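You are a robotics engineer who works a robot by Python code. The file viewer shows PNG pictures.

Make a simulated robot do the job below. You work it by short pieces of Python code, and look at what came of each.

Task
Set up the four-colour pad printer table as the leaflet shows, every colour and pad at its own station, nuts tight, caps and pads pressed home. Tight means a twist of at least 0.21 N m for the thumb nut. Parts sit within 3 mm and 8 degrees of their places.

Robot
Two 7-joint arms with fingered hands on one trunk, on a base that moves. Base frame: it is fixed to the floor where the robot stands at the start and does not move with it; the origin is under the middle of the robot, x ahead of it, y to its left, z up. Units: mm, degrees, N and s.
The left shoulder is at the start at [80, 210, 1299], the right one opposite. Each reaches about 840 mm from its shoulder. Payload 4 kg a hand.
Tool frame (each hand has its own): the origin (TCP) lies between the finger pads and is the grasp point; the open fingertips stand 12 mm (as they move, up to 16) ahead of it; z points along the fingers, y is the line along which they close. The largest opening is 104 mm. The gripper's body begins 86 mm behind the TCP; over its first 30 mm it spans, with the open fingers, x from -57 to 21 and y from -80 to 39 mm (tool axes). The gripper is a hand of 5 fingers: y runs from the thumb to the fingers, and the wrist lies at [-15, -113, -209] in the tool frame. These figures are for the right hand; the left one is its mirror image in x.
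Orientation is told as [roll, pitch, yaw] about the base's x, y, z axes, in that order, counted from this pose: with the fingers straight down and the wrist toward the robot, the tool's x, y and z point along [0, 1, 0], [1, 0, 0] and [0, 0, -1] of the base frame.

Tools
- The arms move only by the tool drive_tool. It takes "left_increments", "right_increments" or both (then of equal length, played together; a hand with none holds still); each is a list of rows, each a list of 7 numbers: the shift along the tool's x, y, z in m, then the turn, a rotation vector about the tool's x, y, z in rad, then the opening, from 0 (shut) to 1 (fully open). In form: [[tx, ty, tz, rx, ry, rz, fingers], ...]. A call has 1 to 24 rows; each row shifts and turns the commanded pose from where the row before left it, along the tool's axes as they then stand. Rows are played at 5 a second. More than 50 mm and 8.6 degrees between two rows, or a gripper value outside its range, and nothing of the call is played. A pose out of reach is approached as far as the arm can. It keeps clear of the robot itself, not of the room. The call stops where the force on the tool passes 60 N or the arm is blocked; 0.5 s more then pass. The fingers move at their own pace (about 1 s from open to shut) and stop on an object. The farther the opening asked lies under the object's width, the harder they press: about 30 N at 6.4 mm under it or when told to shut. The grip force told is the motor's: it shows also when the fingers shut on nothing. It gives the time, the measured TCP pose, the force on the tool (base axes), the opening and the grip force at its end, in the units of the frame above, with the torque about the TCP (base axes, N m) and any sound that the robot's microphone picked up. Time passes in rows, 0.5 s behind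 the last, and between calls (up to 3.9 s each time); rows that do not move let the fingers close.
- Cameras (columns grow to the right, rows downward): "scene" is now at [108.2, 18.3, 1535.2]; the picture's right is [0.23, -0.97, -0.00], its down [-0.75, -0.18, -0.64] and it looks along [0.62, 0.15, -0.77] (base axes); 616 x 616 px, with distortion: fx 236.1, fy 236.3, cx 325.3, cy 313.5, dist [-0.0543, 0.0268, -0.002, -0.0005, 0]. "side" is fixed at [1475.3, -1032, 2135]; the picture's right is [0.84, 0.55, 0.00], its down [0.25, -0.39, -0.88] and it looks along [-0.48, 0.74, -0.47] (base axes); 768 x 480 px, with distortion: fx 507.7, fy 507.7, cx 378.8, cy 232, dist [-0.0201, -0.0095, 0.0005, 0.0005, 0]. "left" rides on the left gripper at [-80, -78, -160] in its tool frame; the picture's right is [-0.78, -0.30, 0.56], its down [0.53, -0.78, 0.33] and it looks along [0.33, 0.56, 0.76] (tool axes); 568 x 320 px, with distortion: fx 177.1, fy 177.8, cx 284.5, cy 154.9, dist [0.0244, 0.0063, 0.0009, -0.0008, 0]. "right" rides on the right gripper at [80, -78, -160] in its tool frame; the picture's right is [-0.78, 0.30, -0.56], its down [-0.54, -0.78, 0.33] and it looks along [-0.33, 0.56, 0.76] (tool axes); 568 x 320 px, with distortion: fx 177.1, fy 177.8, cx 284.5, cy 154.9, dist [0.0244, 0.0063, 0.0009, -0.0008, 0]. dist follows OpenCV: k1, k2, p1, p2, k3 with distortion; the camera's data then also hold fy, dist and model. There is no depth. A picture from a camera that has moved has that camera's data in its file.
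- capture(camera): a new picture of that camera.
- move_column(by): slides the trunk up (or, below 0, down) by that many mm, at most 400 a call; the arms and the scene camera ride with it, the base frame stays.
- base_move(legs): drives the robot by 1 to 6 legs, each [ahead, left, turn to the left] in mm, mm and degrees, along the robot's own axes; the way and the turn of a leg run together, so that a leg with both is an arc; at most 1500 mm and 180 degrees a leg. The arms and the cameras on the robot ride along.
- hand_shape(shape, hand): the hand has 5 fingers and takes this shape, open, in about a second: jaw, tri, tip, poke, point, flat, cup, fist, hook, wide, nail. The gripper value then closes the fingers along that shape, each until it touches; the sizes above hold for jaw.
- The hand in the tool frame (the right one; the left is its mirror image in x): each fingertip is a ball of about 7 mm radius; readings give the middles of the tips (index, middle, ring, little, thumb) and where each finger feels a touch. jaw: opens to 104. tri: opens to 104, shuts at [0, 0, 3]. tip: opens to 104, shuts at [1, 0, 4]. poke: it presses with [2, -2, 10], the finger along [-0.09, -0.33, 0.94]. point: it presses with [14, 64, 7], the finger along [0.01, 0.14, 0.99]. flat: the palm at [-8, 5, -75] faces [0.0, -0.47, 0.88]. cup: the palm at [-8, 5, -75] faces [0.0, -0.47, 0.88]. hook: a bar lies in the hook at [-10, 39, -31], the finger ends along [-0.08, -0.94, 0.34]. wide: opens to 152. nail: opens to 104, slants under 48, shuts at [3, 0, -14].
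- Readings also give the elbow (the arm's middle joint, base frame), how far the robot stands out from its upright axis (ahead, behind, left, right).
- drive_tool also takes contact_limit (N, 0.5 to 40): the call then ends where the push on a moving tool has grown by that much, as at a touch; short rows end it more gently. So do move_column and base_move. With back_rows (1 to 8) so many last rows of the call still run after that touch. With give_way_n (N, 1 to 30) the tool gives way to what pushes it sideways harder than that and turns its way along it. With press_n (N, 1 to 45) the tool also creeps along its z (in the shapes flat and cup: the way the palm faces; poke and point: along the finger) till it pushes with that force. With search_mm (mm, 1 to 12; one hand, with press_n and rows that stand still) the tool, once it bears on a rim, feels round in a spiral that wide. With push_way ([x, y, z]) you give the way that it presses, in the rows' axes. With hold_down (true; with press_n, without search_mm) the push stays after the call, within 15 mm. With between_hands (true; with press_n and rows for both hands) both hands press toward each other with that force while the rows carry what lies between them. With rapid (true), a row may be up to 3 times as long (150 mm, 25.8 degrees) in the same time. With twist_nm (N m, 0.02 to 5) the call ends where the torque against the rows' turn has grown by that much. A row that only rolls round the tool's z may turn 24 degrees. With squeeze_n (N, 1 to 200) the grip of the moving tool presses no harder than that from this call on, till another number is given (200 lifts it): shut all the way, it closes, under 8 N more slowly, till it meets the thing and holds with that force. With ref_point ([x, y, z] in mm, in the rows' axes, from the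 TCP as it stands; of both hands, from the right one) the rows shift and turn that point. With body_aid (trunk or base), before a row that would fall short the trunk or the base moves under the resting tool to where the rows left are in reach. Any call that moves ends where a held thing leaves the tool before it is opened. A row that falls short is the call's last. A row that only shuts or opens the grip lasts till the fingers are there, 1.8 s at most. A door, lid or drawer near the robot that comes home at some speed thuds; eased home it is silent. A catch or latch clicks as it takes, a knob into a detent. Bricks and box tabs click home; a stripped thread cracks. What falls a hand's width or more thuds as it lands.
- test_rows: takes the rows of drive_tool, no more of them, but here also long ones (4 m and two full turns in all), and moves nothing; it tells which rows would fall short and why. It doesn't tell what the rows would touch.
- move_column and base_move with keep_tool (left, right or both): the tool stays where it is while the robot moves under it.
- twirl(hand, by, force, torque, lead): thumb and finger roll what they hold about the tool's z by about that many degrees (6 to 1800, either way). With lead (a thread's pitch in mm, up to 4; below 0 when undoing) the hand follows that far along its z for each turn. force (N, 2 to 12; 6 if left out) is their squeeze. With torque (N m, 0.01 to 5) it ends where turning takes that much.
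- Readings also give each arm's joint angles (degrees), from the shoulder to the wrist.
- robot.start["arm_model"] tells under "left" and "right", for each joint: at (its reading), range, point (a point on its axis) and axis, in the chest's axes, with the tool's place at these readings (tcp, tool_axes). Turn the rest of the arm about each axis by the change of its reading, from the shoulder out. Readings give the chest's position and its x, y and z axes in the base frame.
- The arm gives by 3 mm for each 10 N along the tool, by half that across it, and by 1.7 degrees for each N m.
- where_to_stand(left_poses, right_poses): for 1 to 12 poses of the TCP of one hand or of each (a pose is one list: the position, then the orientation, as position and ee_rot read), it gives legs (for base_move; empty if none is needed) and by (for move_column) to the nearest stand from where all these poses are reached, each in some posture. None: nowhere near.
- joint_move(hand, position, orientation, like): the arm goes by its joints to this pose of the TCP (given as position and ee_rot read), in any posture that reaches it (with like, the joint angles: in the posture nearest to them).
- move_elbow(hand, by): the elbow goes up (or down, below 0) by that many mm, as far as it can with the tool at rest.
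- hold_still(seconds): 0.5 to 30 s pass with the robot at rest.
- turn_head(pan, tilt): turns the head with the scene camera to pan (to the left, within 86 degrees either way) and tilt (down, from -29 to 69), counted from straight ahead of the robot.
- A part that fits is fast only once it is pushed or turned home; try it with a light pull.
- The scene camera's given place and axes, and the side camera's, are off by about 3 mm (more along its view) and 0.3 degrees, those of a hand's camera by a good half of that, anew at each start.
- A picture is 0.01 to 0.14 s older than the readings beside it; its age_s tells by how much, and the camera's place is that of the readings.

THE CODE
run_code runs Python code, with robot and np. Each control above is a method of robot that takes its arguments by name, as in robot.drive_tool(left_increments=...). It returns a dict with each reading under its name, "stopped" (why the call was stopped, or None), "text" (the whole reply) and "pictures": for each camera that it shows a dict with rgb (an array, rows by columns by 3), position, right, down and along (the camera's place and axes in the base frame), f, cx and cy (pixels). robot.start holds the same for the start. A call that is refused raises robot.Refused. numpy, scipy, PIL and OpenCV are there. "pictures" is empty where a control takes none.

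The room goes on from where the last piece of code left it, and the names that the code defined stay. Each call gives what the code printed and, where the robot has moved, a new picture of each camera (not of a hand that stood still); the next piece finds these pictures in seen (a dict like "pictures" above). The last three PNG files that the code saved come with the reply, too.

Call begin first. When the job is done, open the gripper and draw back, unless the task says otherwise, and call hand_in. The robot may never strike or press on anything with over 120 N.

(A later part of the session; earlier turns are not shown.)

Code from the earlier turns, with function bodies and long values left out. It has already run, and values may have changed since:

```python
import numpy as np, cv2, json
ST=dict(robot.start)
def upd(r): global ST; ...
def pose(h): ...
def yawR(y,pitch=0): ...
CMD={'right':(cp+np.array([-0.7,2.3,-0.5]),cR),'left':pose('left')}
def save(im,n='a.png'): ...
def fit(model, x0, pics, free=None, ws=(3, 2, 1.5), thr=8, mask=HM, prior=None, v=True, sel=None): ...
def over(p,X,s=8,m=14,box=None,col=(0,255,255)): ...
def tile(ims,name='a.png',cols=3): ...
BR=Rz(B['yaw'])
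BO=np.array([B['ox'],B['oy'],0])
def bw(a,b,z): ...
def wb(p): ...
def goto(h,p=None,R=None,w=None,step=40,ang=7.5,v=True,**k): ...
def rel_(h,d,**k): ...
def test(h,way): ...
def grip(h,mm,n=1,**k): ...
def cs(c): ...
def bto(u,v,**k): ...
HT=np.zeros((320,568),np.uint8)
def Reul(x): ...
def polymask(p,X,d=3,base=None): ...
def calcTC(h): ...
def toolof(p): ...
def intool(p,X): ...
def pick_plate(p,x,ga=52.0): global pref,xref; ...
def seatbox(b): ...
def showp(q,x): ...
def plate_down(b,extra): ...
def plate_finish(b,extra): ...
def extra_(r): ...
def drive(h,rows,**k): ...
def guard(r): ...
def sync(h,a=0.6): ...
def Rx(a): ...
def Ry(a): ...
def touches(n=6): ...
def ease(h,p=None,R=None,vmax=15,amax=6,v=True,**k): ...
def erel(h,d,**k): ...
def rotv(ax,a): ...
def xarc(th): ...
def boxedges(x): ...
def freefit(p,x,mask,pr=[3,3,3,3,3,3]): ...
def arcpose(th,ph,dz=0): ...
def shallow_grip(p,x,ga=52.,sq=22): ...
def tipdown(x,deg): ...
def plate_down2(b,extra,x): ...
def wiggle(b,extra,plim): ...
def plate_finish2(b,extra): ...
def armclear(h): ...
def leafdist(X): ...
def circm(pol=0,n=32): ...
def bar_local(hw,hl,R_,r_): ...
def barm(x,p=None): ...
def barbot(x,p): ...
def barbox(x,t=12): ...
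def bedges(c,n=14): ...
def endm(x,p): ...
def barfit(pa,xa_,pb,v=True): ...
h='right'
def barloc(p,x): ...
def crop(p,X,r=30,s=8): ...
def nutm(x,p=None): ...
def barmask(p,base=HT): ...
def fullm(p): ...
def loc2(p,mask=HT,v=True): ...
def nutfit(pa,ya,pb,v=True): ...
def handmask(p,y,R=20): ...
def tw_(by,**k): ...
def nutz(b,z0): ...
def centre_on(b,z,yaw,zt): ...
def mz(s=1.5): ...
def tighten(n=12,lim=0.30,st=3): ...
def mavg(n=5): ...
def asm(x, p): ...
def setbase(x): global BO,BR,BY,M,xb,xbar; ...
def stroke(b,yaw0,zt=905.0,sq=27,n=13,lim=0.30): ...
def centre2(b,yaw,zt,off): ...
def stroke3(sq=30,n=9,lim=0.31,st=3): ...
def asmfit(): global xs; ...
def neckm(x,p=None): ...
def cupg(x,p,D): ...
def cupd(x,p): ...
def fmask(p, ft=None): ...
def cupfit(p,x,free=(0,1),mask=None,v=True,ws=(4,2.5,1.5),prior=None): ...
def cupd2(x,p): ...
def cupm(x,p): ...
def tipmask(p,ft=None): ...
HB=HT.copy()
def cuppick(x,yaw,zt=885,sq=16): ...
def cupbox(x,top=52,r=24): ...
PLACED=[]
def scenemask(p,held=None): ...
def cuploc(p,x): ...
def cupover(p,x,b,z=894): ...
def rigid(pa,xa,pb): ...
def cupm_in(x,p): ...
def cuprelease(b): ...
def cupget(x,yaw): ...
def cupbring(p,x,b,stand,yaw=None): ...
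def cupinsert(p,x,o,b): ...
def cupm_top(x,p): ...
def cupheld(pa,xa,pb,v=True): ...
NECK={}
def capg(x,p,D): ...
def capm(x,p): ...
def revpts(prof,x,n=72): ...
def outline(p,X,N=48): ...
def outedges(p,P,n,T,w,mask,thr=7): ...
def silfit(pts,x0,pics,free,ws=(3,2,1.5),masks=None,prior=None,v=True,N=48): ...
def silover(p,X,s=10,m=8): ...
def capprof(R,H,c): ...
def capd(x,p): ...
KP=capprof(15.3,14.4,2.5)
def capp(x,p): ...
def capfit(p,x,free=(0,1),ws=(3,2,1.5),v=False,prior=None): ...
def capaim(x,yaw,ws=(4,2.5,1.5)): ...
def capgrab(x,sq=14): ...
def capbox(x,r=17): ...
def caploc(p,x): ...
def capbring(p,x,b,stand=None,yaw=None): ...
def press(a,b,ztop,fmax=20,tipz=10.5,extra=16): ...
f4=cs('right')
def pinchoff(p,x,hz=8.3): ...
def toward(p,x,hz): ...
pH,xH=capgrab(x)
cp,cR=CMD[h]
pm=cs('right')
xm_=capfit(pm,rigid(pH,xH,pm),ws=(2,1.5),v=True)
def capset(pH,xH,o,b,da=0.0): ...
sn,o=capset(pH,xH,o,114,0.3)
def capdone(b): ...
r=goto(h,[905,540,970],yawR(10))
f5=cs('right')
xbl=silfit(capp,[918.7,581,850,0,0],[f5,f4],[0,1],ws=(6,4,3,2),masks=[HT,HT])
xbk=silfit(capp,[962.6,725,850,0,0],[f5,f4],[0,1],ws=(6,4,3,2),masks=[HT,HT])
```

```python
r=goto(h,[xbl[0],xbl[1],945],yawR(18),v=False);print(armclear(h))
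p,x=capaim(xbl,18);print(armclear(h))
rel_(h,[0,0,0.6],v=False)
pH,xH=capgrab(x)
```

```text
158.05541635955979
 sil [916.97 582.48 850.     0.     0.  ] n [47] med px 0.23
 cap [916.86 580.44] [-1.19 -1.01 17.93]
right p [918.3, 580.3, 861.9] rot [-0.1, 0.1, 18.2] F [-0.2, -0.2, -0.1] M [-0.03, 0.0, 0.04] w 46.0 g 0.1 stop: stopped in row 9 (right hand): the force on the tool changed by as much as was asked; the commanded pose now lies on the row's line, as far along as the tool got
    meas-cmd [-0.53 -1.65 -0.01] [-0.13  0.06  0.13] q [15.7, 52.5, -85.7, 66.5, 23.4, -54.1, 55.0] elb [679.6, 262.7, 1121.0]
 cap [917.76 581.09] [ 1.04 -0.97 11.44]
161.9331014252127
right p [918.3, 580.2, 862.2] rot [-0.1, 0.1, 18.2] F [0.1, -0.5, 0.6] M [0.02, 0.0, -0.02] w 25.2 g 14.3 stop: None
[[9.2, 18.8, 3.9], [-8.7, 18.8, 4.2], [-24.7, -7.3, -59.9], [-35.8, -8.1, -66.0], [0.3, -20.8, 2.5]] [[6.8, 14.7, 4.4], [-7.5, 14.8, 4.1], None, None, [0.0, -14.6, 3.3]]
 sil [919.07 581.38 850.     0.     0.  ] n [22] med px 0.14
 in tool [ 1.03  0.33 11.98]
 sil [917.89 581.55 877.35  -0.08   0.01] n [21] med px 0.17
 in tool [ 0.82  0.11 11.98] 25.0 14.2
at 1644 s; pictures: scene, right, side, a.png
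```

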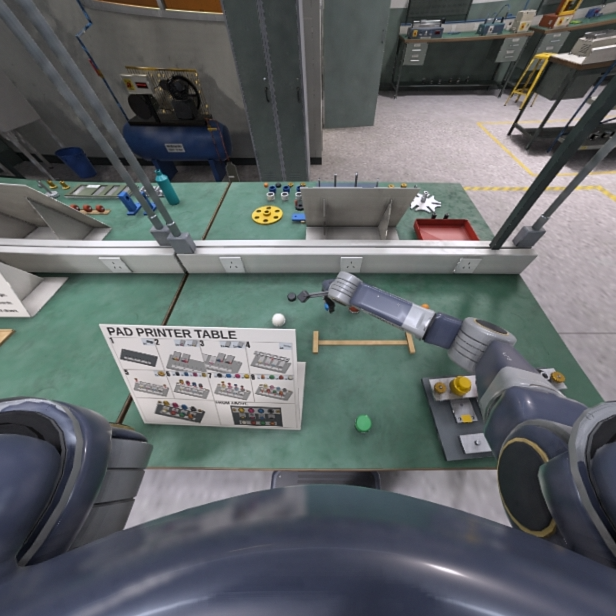

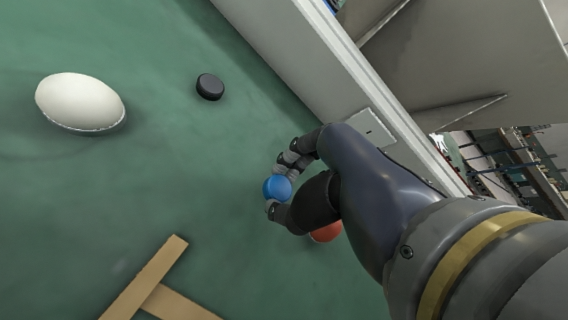

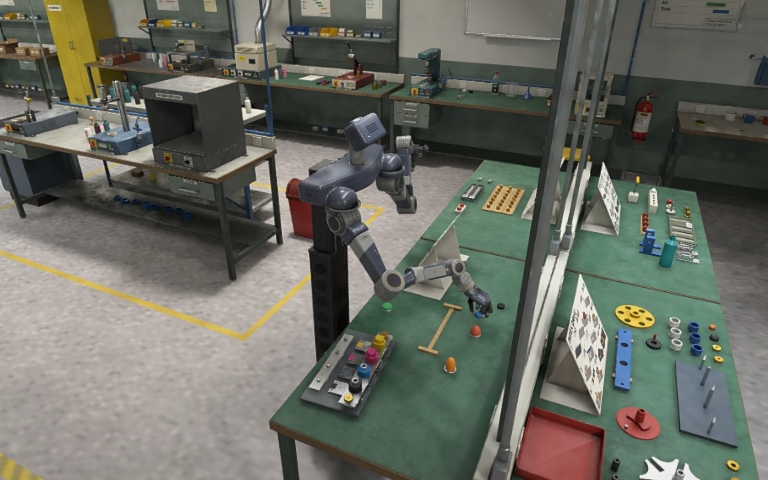

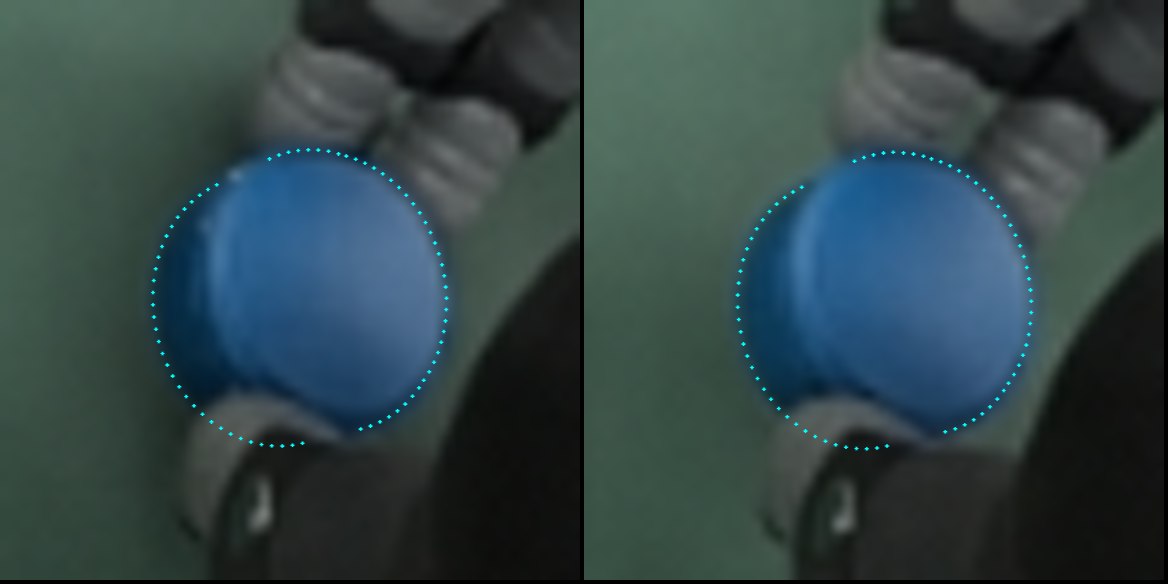

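```python
cp,cR=CMD[h];ease(h,[cp[0],cp[1],945],vmax=15,v=False);ease(h,[930,500,975],vmax=20,v=False)
pm=cs('right');xm_=capfit(pm,rigid(pH,xH,pm),ws=(2,1.5),v=True);print(intool(pm,xm_[:3]),ST['right_grip_force'])
p3,x3,o=capbring(pH,xH,-38,(-265,410))
assert np.linalg.norm(wb(o)[:2]-NECK[-38][:2])<1.6
sn,o=capset(pH,xH,o,-38,0.2);print(sn)
```

```text
sil [927.63 498.51 964.53  -0.02  -0.01] n [24] med px 0.15
[ 0.48 -0.15 11.98] 14.2
base [217.0, 188.7, 7.3] [-264.93  416.19] None
 loc [-0.79 -0.96  0.83 -0.02  0.07  0.05] n 149 med 0.12
 cap foot [ 79.16 -36.82 961.97] axis [0. 0. 1.]
right p [721.2, 45.7, 951.7] rot [0.0, 0.2, 12.5] F [-0.2, 0.3, -0.4] M [0.02, -0.02, -0.03] w 24.7 g 14.3 stop: None
    meas-cmd [-1.08  0.65  0.67] [-0.04  0.2   0.02] q [66.6, 51.8, -95.7, 107.5, 29.7, -66.5, 38.8] elb [425.6, -228.3, 1114.7]
 loc [-0.95 -0.14  0.78 -0.05  0.02 -0.02] n 131 med 0.12
 cap foot [ 77.91 -38.71 939.25] axis [0. 0. 1.]
 loc [ 0.32 -0.59  0.42 -0.07  0.13  0.01] n 128 med 0.11
 cap foot [ 77.97 -37.86 929.96] axis [0. 0. 1.]
  >> ['heard: snap']
right p [721.9, 46.1, 931.4] rot [0.0, 0.2, 12.5] F [0.2, 0.8, 0.8] M [-0.01, 0.0, -0.01] w 23.3 g 14.1 stop: stopped in row 16 (right hand): the force on the tool changed by as much as was asked; the commanded pose now lies on the row's line, as far along as the tool got
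    meas-cmd [-0.8   0.69 -0.01] [-0.04  0.2   0.02] q [67.5, 49.5, -98.0, 105.3, 27.1, -63.9, 38.4] elb [420.4, -219.2, 1110.0]
 loc [-0.83 -0.29  0.21  0.   -0.01  0.04] n 121 med 0.13
 cap foot [ 78.22 -37.41 918.94] axis [ 0. -0.  1.]
[0.02, 0.95, 0.97] [[7.8, 14.0, 3.1], [-7.8, 13.7, 3.9], None, None, [0.3, -16.9, 2.7]] []
True
at 1665 s; pictures: scene, right, left, side, b.png, a.png
```

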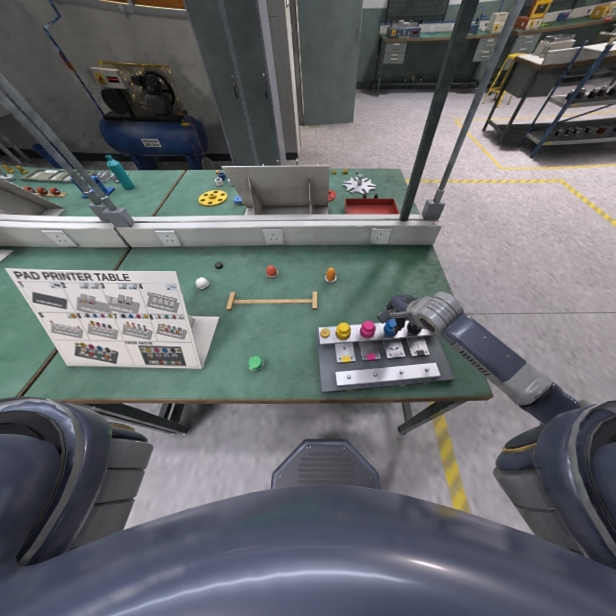

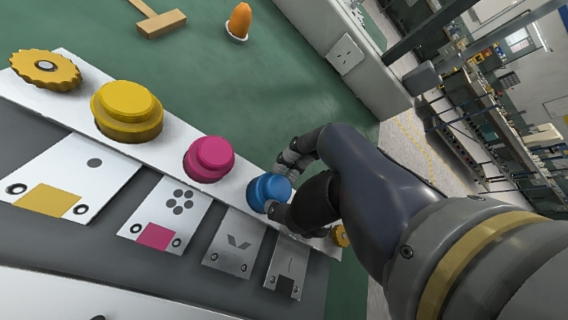

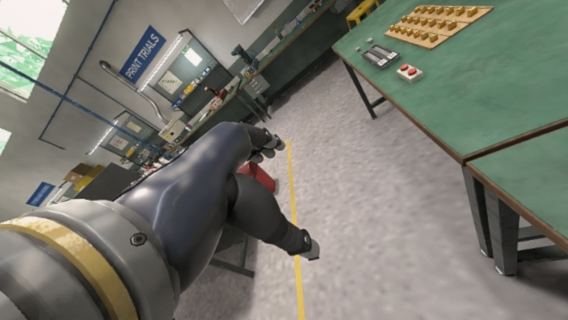

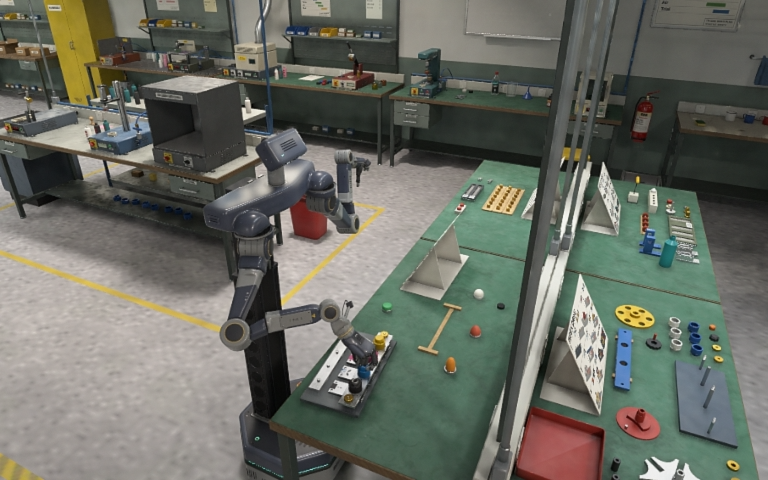

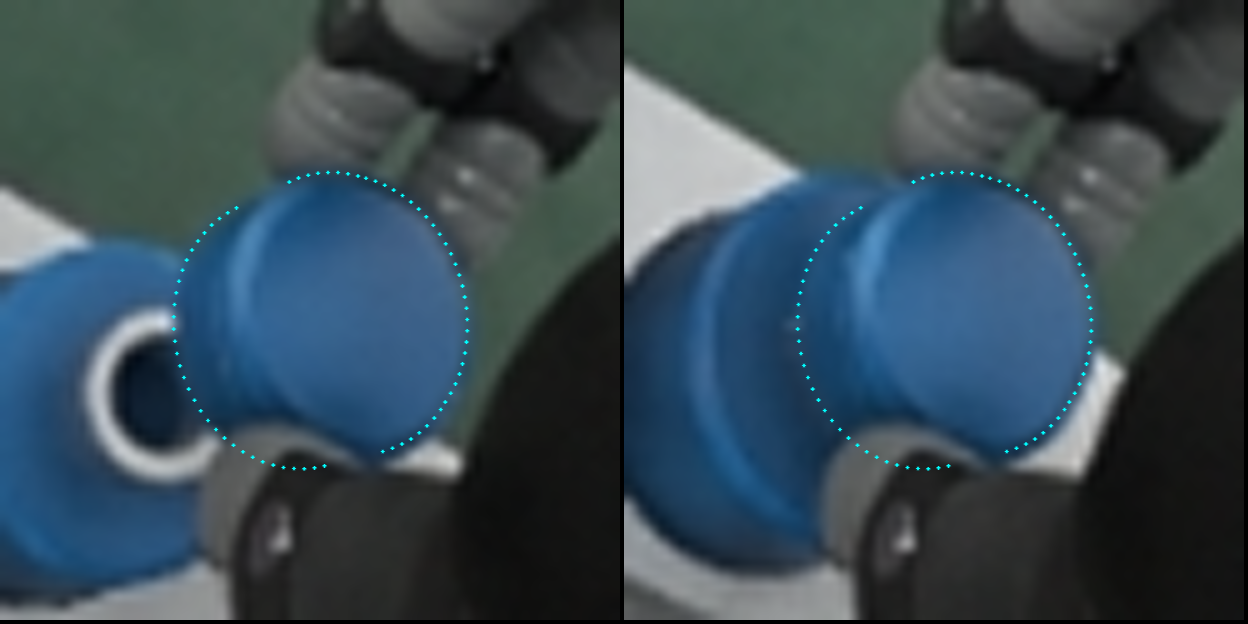

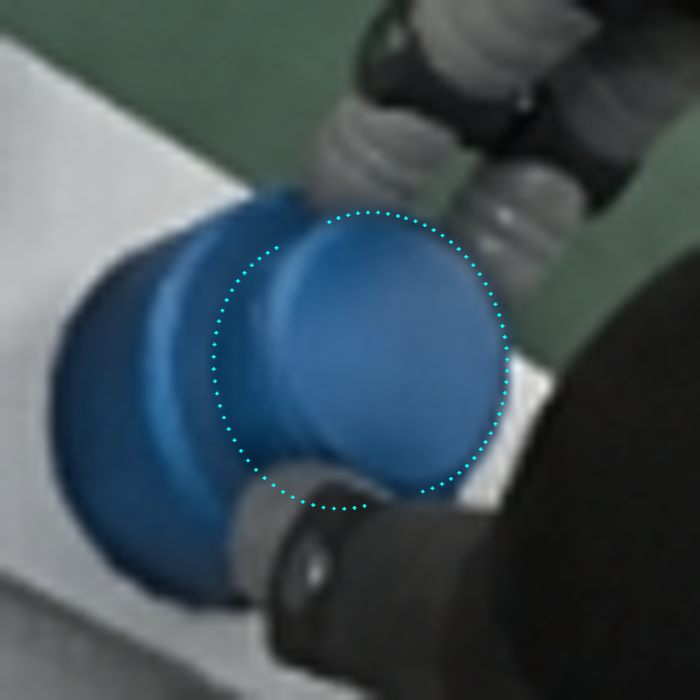

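```python
capdone(-38)
goto(h,[850,150,1000],yawR(20),v=False)
r=bto(-92,760)
print(ST['right_position'],ST['right_joint angles'],ST['right_elbow'],armclear(h))
t=test(h,[(np.array([960,620,975.]),yawR(30),None),(np.array([xbk[0],xbk[1],950]),yawR(30),None),(np.array([xbk[0],xbk[1],860]),yawR(30),None)])
r=goto(h,[960,620,975],yawR(30));print(armclear(h));f6=cs('right')
r=goto(h,[xbk[0],xbk[1],950],yawR(30),step=25);print(armclear(h));f7=cs('right')
```

```text
touch at 945.3 [-0.7, 0.1, -0.1] [[5.2, 11.0, 12.7], None, None, None, None]
  z 945.2 F [-0.6, -0.5, 6.4] tips [8.6, 7.9, 4.6] [-9.7, 7.5, 4.4] [0.2, -9.5, 2.9]
  z 945.0 F [0.1, -1.0, 8.8] tips [8.6, 7.9, 4.6] [-9.7, 7.5, 4.4] [0.2, -9.5, 2.9]
  z 945.0 F [-0.6, 0.4, 13.6] tips [8.6, 7.9, 4.6] [-9.7, 7.5, 4.4] [0.2, -9.5, 2.9]
  z 945.2 F [-0.3, -1.9, 19.3] tips [8.6, 7.9, 4.6] [-8.8, 9.0, 3.5] [0.2, -9.5, 2.9]
 touch again at 944.9
base [346.6, 550.6, 7.3] [-90.99 758.99] None
[979.5, 517.0, 1000.1] [30.4, 64.6, -75.9, 76.7, 43.1, -64.5, 32.0] [693.3, 225.8, 1168.0] 259.41410289031705
every row is in reach
right fingertips at the last pose, as now bent (base frame): [[982.0, 748.0, 858.0], [991.0, 732.0, 858.0], [967.0, 700.0, 916.0], [971.0, 689.0, 923.0], [934.0, 710.0, 858.0]]
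right p [958.2, 618.8, 973.5] rot [-0.2, 0.2, 29.7] F [-0.3, -0.5, -0.6] M [0.01, 0.02, -0.03] w 45.3 g 0.0 stop: None
    meas-cmd [-1.8 -1.2 -1.5] [-0.27  0.07 -0.3 ] q [16.5, 63.6, -76.3, 69.4, 42.5, -59.7, 31.2] elb [714.9, 290.4, 1160.2]
199.495461760135
right p [961.5, 723.2, 950.9] rot [-0.1, 0.1, 29.6] F [0.4, -1.1, -0.4] M [-0.02, -0.01, 0.0] w 45.3 g 0.1 stop: None
    meas-cmd [ 0.18 -1.99  0.9 ] [-0.14  0.04 -0.4 ] q [-4.7, 66.3, -73.6, 48.4, 41.1, -54.0, 35.8] elb [722.5, 387.2, 1171.8]
151.17605922256274
at 1693 s; pictures: scene, right, left, side
```

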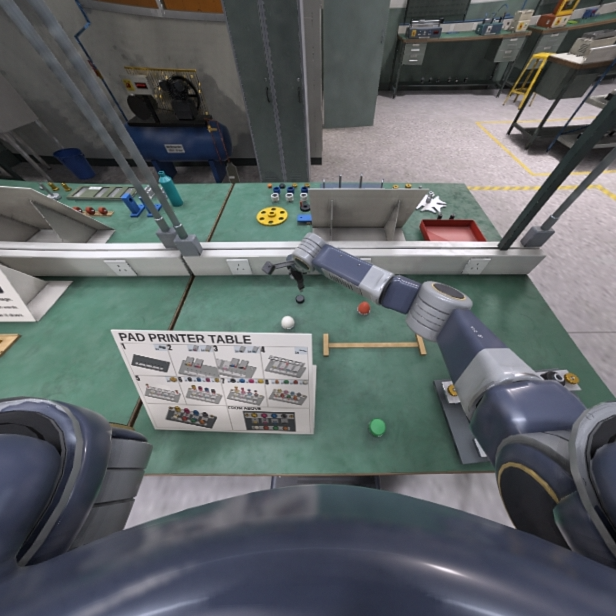

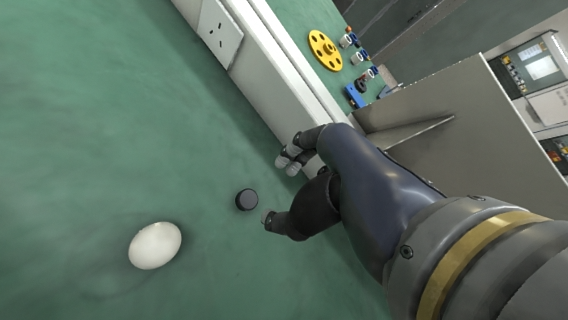

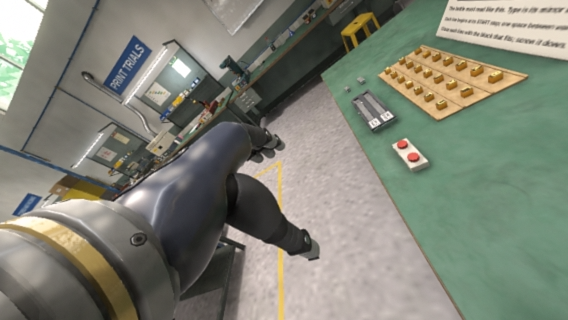

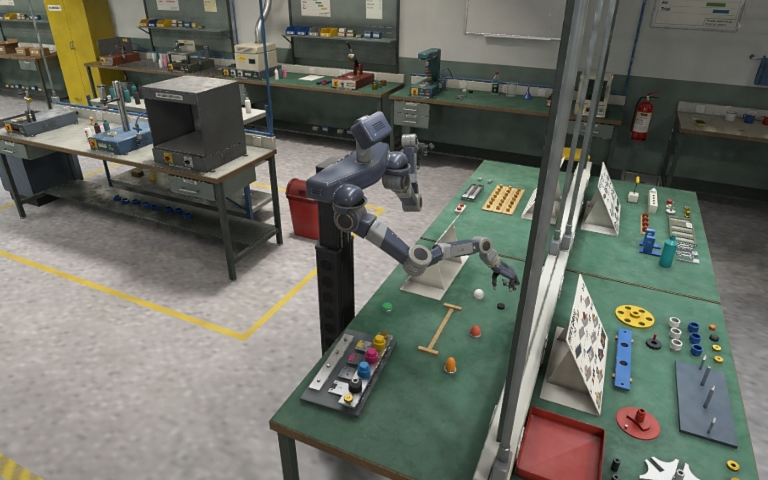

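```python
p,x=capaim(xbk,30);print(armclear(h));f8=p
rel_(h,[0,0,0.6],v=False)
pH,xH=capgrab(x)
```

```text
sil [961.42 726.61 850.     0.     0.  ] n [48] med px 0.47
 cap [961.16 725.  ] [ 0.68 -1.63 14.3 ]
right p [960.0, 727.0, 861.5] rot [0.1, 0.1, 30.2] F [-0.1, 0.5, 2.1] M [0.0, 0.0, -0.01] w 45.7 g 0.0 stop: None
    meas-cmd [-1.13  0.42  1.58] [0.04 0.14 0.1 ] q [-10.9, 60.3, -74.3, 34.0, 40.4, -40.6, 33.6] elb [704.0, 414.6, 1144.5]
 cap [962.04 724.49] [-1.28 -0.46 11.58]
130.8319589110971
right p [960.3, 726.9, 862.0] rot [0.1, 0.1, 30.2] F [-0.6, -0.3, 0.2] M [0.0, -0.02, 0.02] w 24.8 g 10.2 stop: None
[[9.2, 17.0, 4.8], [-10.1, 19.1, 4.6], [-25.2, -6.6, -58.3], [-35.9, -7.7, -63.4], [-0.1, -22.2, 2.5]] [[4.6, 12.4, 3.7], [-8.0, 13.8, 4.1], None, None, [-0.5, -16.9, 3.1]]
 sil [961.65 723.78 850.     0.     0.  ] n [16] med px 0.05
 in tool [-1.42 -1.41 11.6 ]
 sil [961.95 724.57 878.94   0.02  -0.03] n [15] med px 0.04
 in tool [-1.95 -1.14 11.6 ] 24.1 9.9
at 1708 s; pictures: scene, right, side, a.png
```

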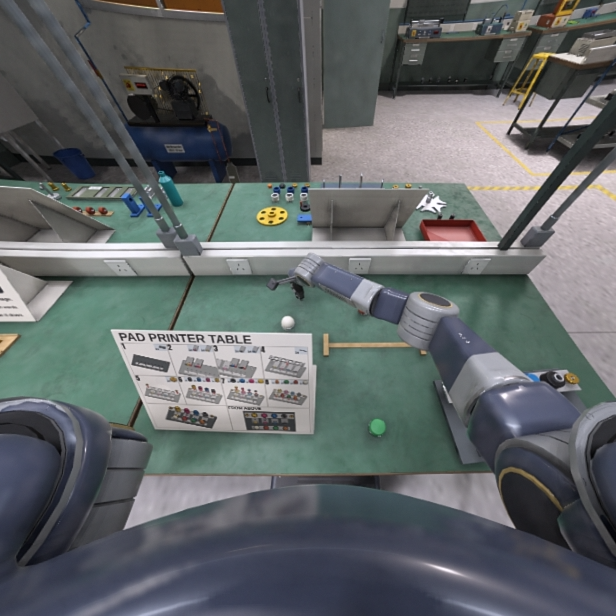

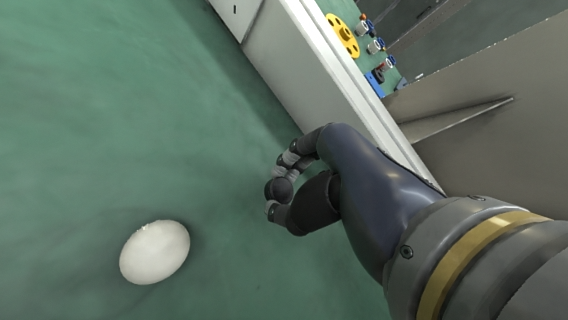

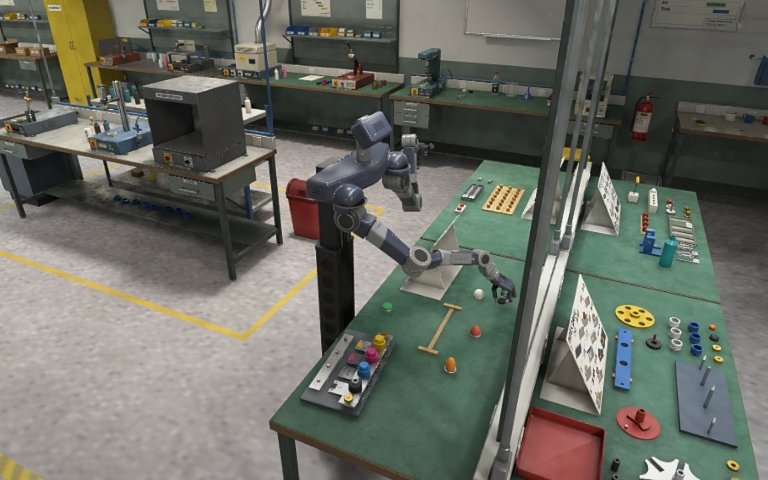

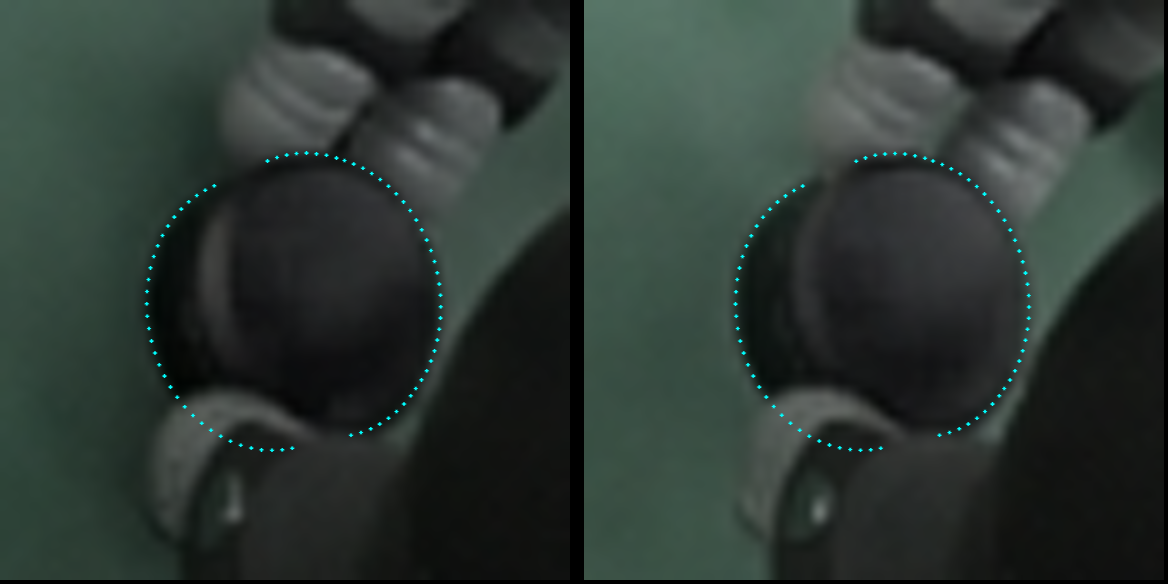

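```python
cp,cR=CMD[h];ease(h,[cp[0],cp[1]-10,950],vmax=15,v=False);ease(h,[950,560,978],vmax=20,v=False)
pm=cs('right');xr=rigid(pH,xH,pm)
KP0=KP;KP=[(r-0.5,z) for r,z in capprof(15.3,14.0,2.5)];KP[0]=(14.8,0.4)
m=HB.copy();t,R=toolof(pm);m=polymask(pm,t+np.array([np.array(ST['right_fingertips'][4])+d for d in np.r_[np.eye(3),-np.eye(3)]*8.5]+[[0,-45,-25],[10,-45,-25],[-10,-45,-25]])@R.T,1,m)
xm_=silfit(capp,xr,[pm],(0,1),ws=(2,1.5),masks=[m]);print(intool(pm,xm_[:3]),ST['right_grip_force'])
save(silover(pm,capp(xm_,pm),10,14),'c.png')
pH,xH=pm,xm_
p3,x3,o=capbring(pH,xH,-114,(-275,395))
```

```text
sil [950.21 558.36 967.72  -0.01  -0.06] n [28] med px 0.20
[-1.41 -1.34 11.6 ] 9.5
base [210.1, 160.2, 7.7] [-275.34  388.78] None
 loc [ 0.03 -0.3   0.3   0.04  0.12 -0.01] n 125 med 0.10
 cap foot [  75.88 -115.03  964.46] axis [0. 0. 1.]
right p [739.6, -23.5, 948.5] rot [0.0, 0.3, 12.7] F [0.8, 0.0, -0.3] M [-0.04, 0.0, -0.01] w 24.3 g 9.7 stop: None
    meas-cmd [-0.68  0.57 -0.04] [-0.07  0.29  0.22] q [71.1, 49.8, -90.1, 101.7, 35.3, -63.8, 25.7] elb [400.7, -249.5, 1108.5]
 loc [-0.64  0.09  0.85 -0.01  0.08  0.01] n 105 med 0.10
 cap foot [  78.72 -112.54  936.48] axis [0. 0. 1.]
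 loc [ 0.09 -0.51 -0.63  0.03  0.03  0.03] n 105 med 0.08
 cap foot [  77.51 -112.75  931.72] axis [0. 0. 1.]
at 1725 s; pictures: scene, right, left, side, c.png, b.png
```

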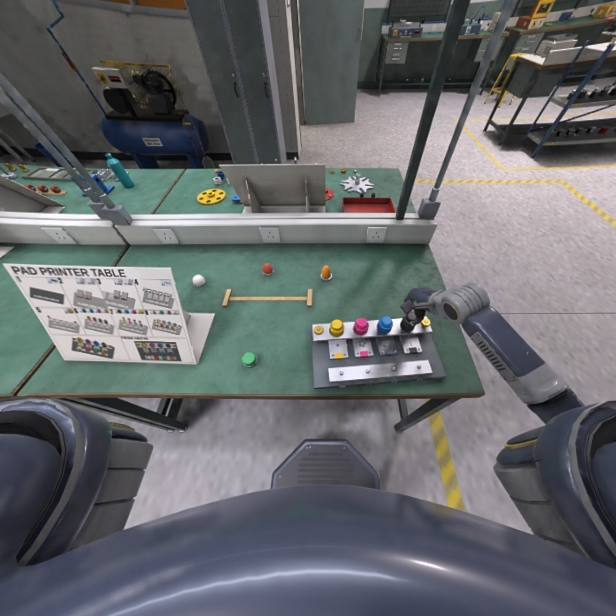

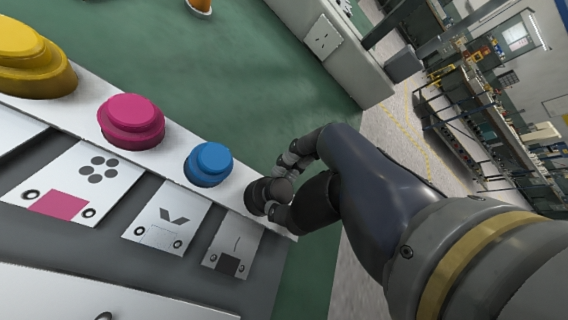

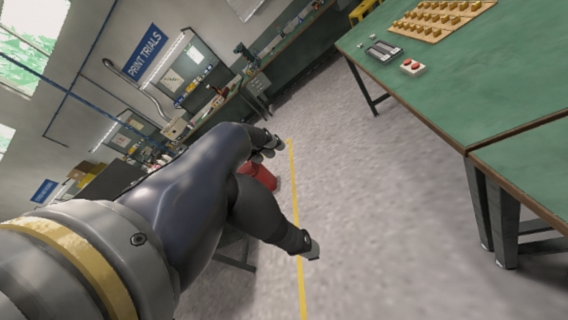

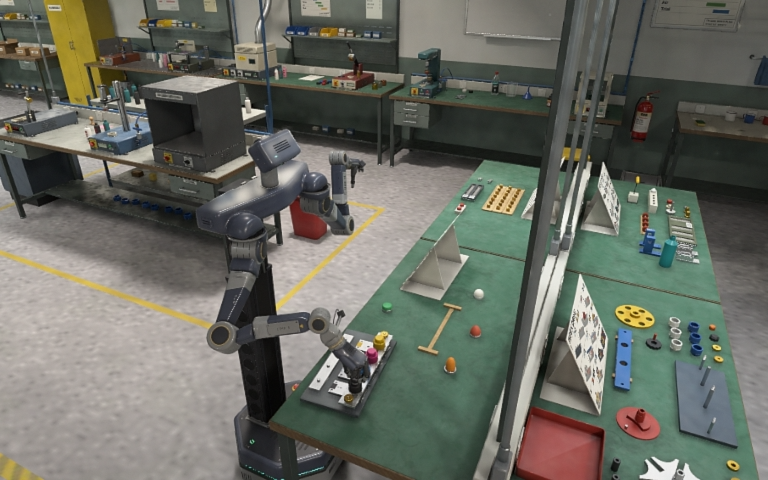

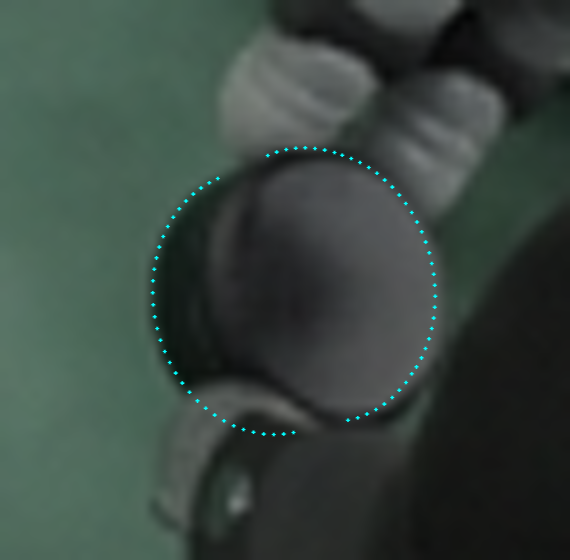

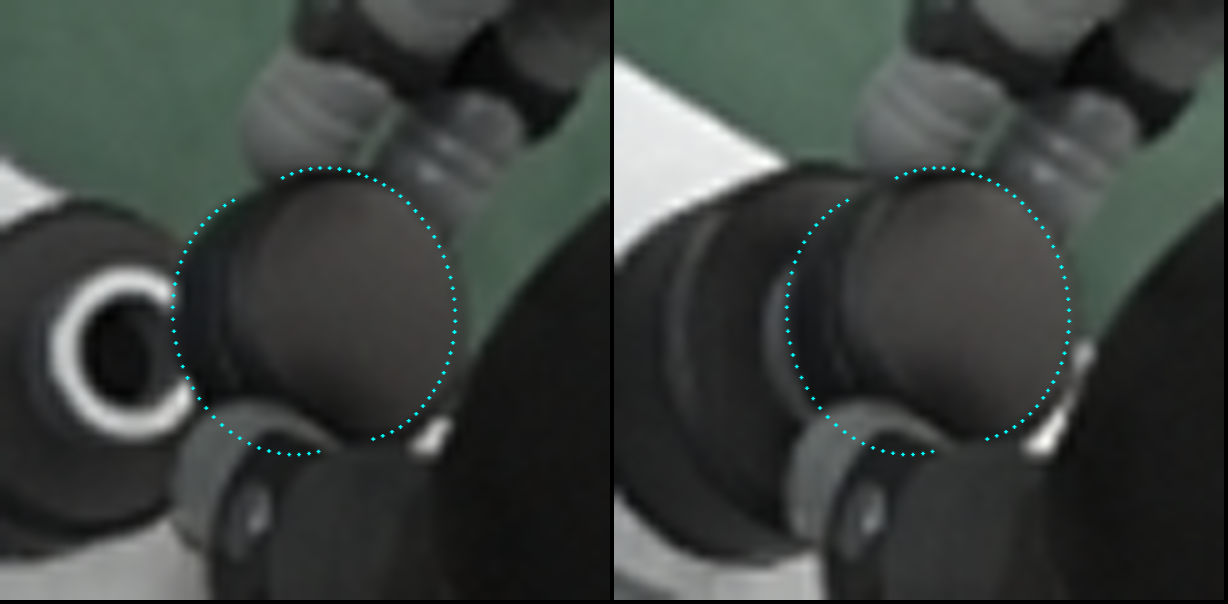

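```python
sn,o=capset(pH,xH,o,-114,0.2);print(sn)
KP=KP0
if sn: capdone(-114)
```

```text
right p [738.9, -23.6, 941.2] rot [0.0, 0.3, 12.6] F [1.5, -0.9, 0.9] M [0.01, -0.03, -0.01] w 23.1 g 13.8 stop: stopped in row 6 (right hand): the force on the tool changed by as much as was asked; the commanded pose now lies on the row's line, as far along as the tool got
    meas-cmd [-1.03  1.19  0.  ] [-0.07  0.29  0.12] q [71.5, 48.9, -90.8, 100.9, 34.5, -62.7, 25.2] elb [399.7, -246.6, 1101.0]
 loc [ 0.64 -0.82  0.94  0.04  0.1  -0.01] n 106 med 0.08
 cap foot [  78.4  -113.11  928.92] axis [0. 0. 1.]
[0.21, -0.2, 1.32] [[5.9, 10.6, 5.0], [-7.7, 14.3, 2.1], None, None, [-1.1, -16.8, 3.2]] []
False
at 1731 s; pictures: scene, right, side, a.png
```

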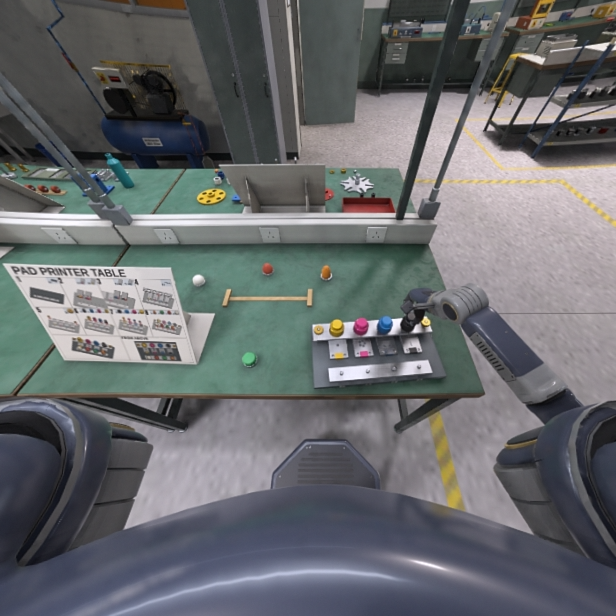

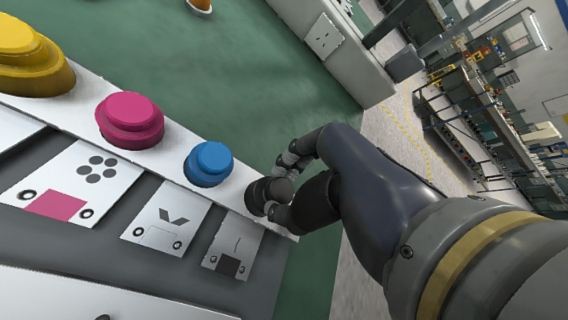

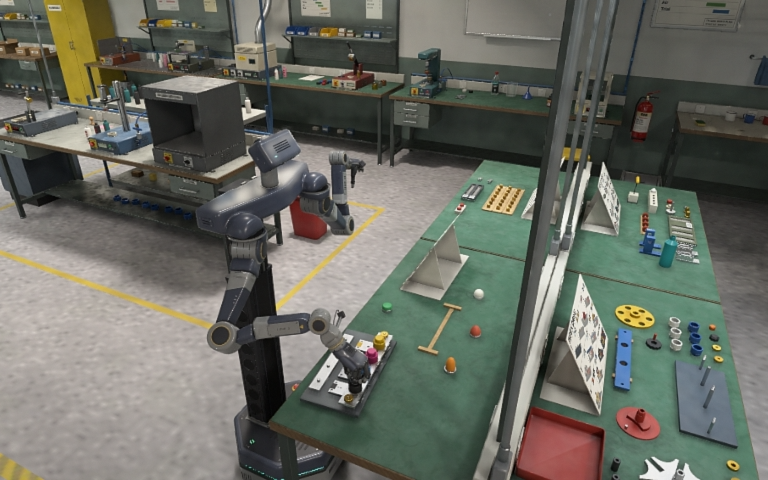

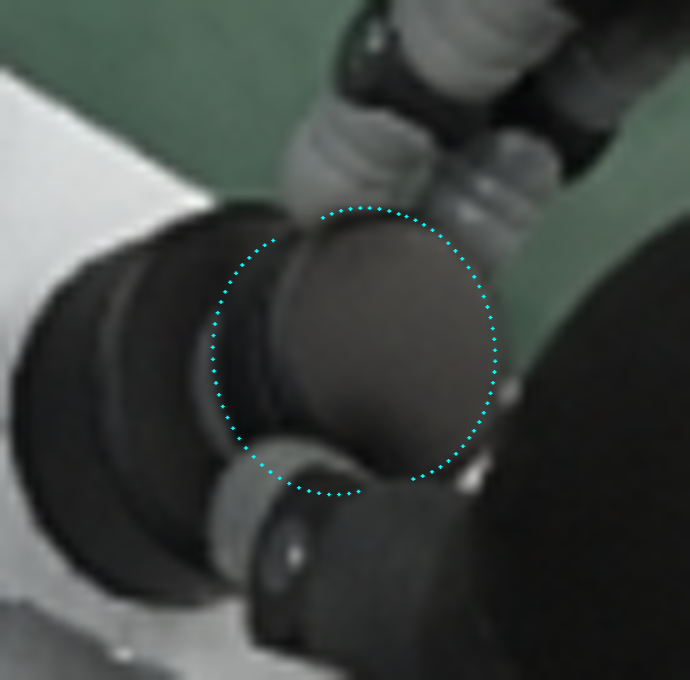

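```python
rel_(h,[0,0,12],step=4,v=False)
NP=[]
for a,b,z in((78,-150,965),(45,-165,962),(120,-160,962)):
    ease(h,bw(a,b,z),vmax=14,v=False);p=cs('right');NP.append((p,loc2(p,scenemask(p,capbox(rigid(pH,xH,p))))))
xk_=fit(neckm,[*bw(78,-113.5,927.3),10.6,7.7],[q for p,q in NP],mask=HT);print(wb(xk_[:3]))
pm=NP[-1][0];xr=rigid(pH,xH,pm)
tile([over(q,neckm(xk_)[0],s=10,m=10) for p,q in NP]+[silover(p,capp(rigid(pH,xH,p),p),10,10) for p,q in NP],'a.png',3)
print(ST['right_fingertips'],ST.get('right_touch'))
```

```text
loc [ 1.25  0.47 -0.09 -0.    0.13  0.02] n 113 med 0.11
 loc [ 0.54  0.07  0.64 -0.03  0.03 -0.04] n 141 med 0.12
 loc [0.29 0.48 1.08 0.2  0.09 0.02] n 78 med 0.16
 fit [738.43 -26.41 927.65  10.66   7.68] sd [0.11 0.05 0.27 0.04 0.06] n [48, 48, 48] med px 0.10
[  77.39 -112.79  927.65]
[[9.5, 16.1, 3.9], [-8.0, 18.9, 3.9], [-25.5, -5.4, -65.4], [-36.3, -6.3, -70.3], [1.6, -21.8, 2.9]] [[5.7, 12.5, 3.5], [-7.0, 13.9, 4.3], None, None, [-0.1, -16.8, 3.1]]
at 1740 s; pictures: scene, right, side, a.png
```

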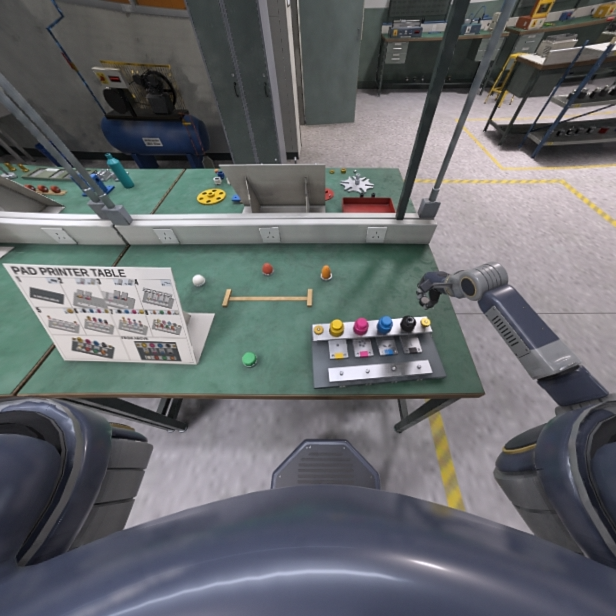

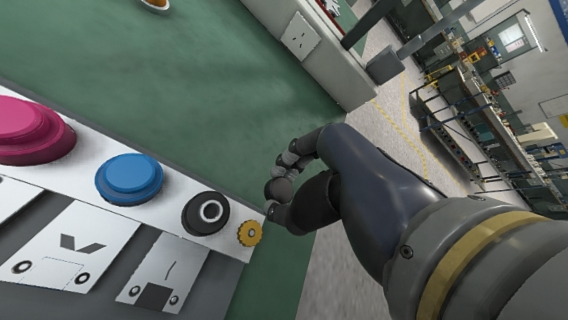

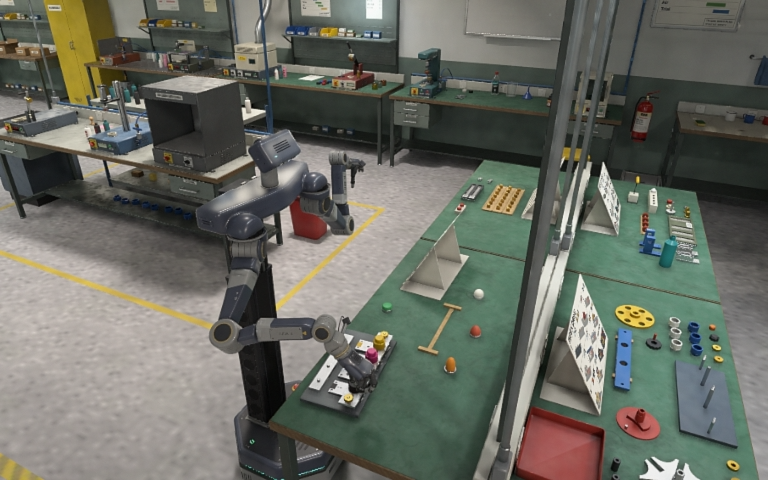

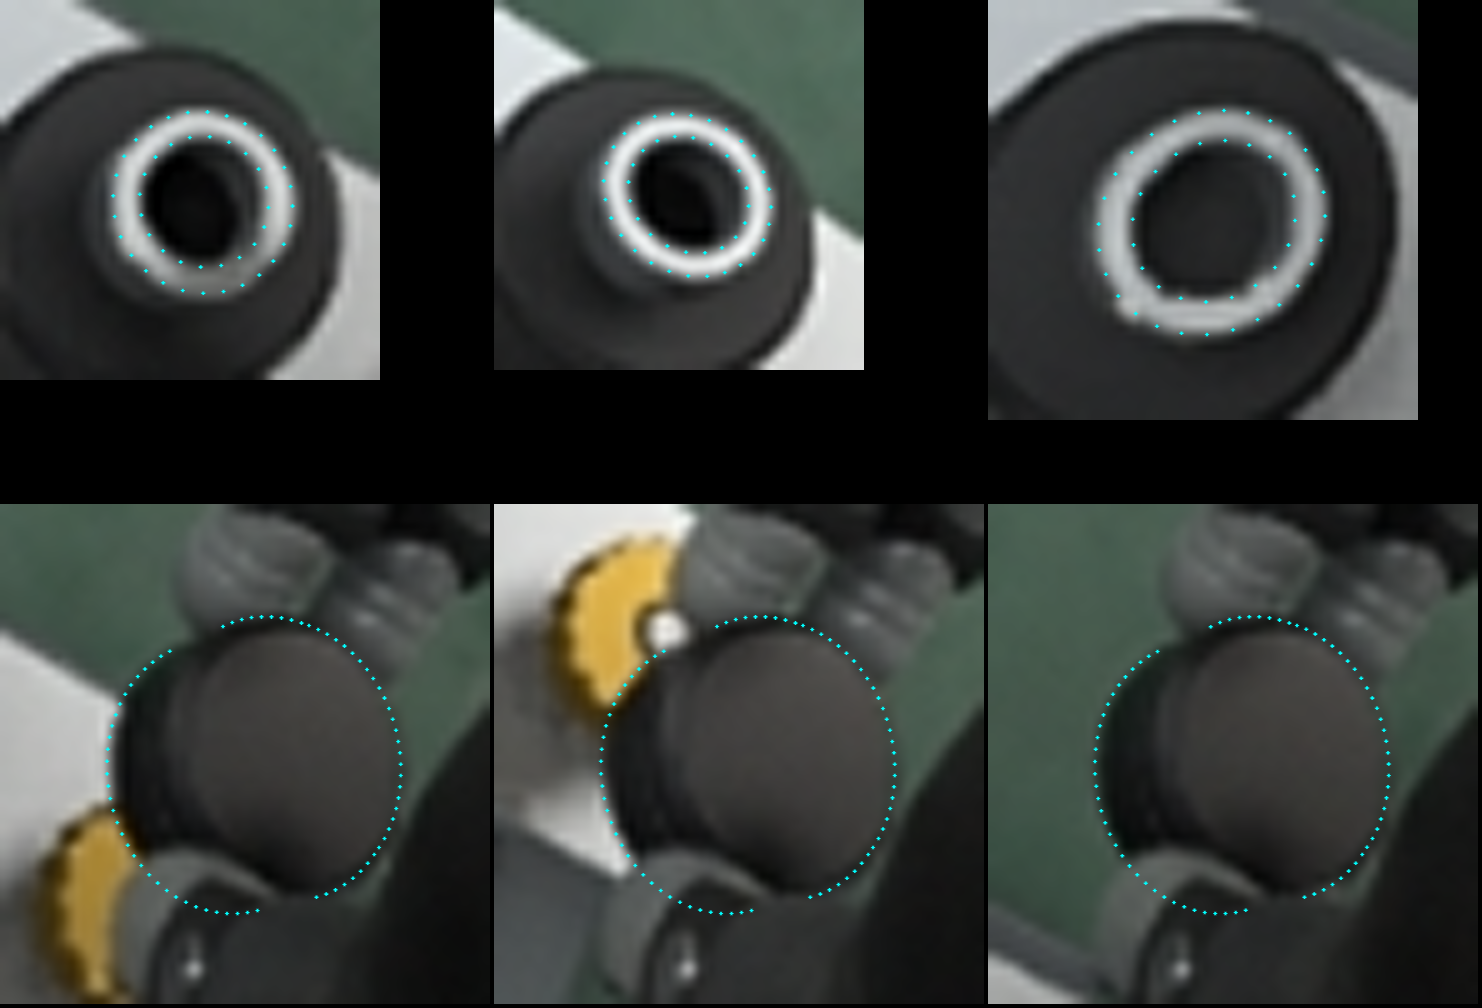

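```python
NECK[-114]=wb(xk_[:3])
t,R=toolof(pm);m=polymask(pm,t+np.array([np.array(ST['right_fingertips'][4])+d for d in np.r_[np.eye(3),-np.eye(3)]*8.5]+[[0,-45,-25],[10,-45,-25],[-10,-45,-25]])@R.T,1,HB)
KP=[(15.0,0.2),(15.0,11.8),(14.3,13.5),(12.5,14.2)]
xm_=silfit(capp,xr,[pm],(0,1),ws=(1.5,1.2),masks=[m]);print(intool(pm,xm_[:3]),intool(pm,xr[:3]))
pH,xH=pm,xm_
p3,x3,o=capbring(pH,xH,-114)
for i in range(2):
    d=bw(*NECK[-114][:2],0)-o;d[2]=0
    if np.linalg.norm(d)<0.45: break
    rel_(h,d*0.9,v=False);p3=cs('right');pl,o,R=caploc(p3,rigid(pH,xH,p3))
sn,o=capset(pH,xH,o,-114,0.0);print(sn)
KP=KP0
if sn: capdone(-114)
```

```text
sil [789.28 -64.41 950.05   0.04  -0.06] n [27] med px 0.14
[-1.24 -1.21 11.6 ] [-1.41 -1.34 11.6 ]
 loc [-0.28 -1.32  0.38  0.08  0.07  0.07] n 123 med 0.10
 cap foot [  75.21 -114.05  961.63] axis [-0.01  0.    1.  ]
right p [740.0, -26.2, 950.4] rot [0.0, 0.1, 12.7] F [0.1, 0.7, -0.4] M [0.02, 0.02, 0.01] w 23.8 g 9.2 stop: None
    meas-cmd [-0.29 -1.5  -0.97] [-0.02  0.1   0.22] q [71.5, 49.8, -89.9, 102.1, 35.4, -63.8, 25.3] elb [400.8, -251.5, 1107.1]
 loc [-0.19 -1.21  0.72  0.1   0.07 -0.01] n 109 med 0.09
 cap foot [  78.42 -113.92  938.81] axis [-0.  0.  1.]
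 loc [-0.46  0.07  0.71  0.02  0.08  0.02] n 103 med 0.09
 cap foot [  77.78 -112.36  930.59] axis [-0.  0.  1.]
 loc [-0.51 -0.07  0.68  0.01  0.11 -0.01] n 105 med 0.11
 cap foot [  77.74 -112.76  930.35] axis [-0.  0.  1.]
  >> ['heard: snap']
right p [739.2, -25.1, 930.8] rot [0.0, 0.0, 12.6] F [-0.9, -0.1, 2.4] M [0.02, -0.03, -0.01] w 23.2 g 13.8 stop: stopped in row 17 (right hand): the force on the tool changed by as much as was asked; the commanded pose now lies on the row's line, as far along as the tool got
    meas-cmd [ 0.72 -0.75  0.02] [0.   0.   0.12] q [72.5, 48.2, -92.7, 100.3, 33.3, -60.6, 25.5] elb [390.9, -243.5, 1103.4]
 loc [-0.97  0.11  0.72  0.03  0.04  0.01] n 100 med 0.10
 cap foot [  77.68 -112.55  919.01] axis [-0.01  0.    1.  ]
[-0.38, 0.26, 2.82] [[6.0, 10.8, 4.1], [-8.4, 14.5, 4.0], None, None, [-0.9, -16.7, 3.7]] []
True
 touch at 945.8 [0.2, 0.6, 1.5] [None, None, None, None, [4.0, -12.4, 11.7]]
  z 946.1 F [-0.2, -0.9, 4.9] tips [8.4, 9.2, 4.1] [-7.8, 9.3, 4.0] [-1.4, -9.3, 3.6]
  z 945.9 F [-0.3, -0.9, 6.1] tips [8.4, 9.2, 4.1] [-7.8, 9.3, 4.0] [0.0, -9.3, 3.4]
  z 944.9 F [-0.5, -0.3, 9.3] tips [8.4, 9.2, 4.1] [-7.8, 9.3, 4.0] [0.1, -9.5, 1.7]
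  z 945.7 F [0.6, -1.9, 14.6] tips [7.2, 8.8, 3.5] [-7.8, 9.3, 4.0] [0.4, -9.3, 2.6]
  z 945.6 F [-1.1, -0.7, 18.8] tips [8.4, 7.9, 4.2] [-7.8, 9.3, 4.0] [0.4, -9.3, 2.6]
 touch again at 944.9
at 1774 s; pictures: scene, right, side, b.png, a.png
```

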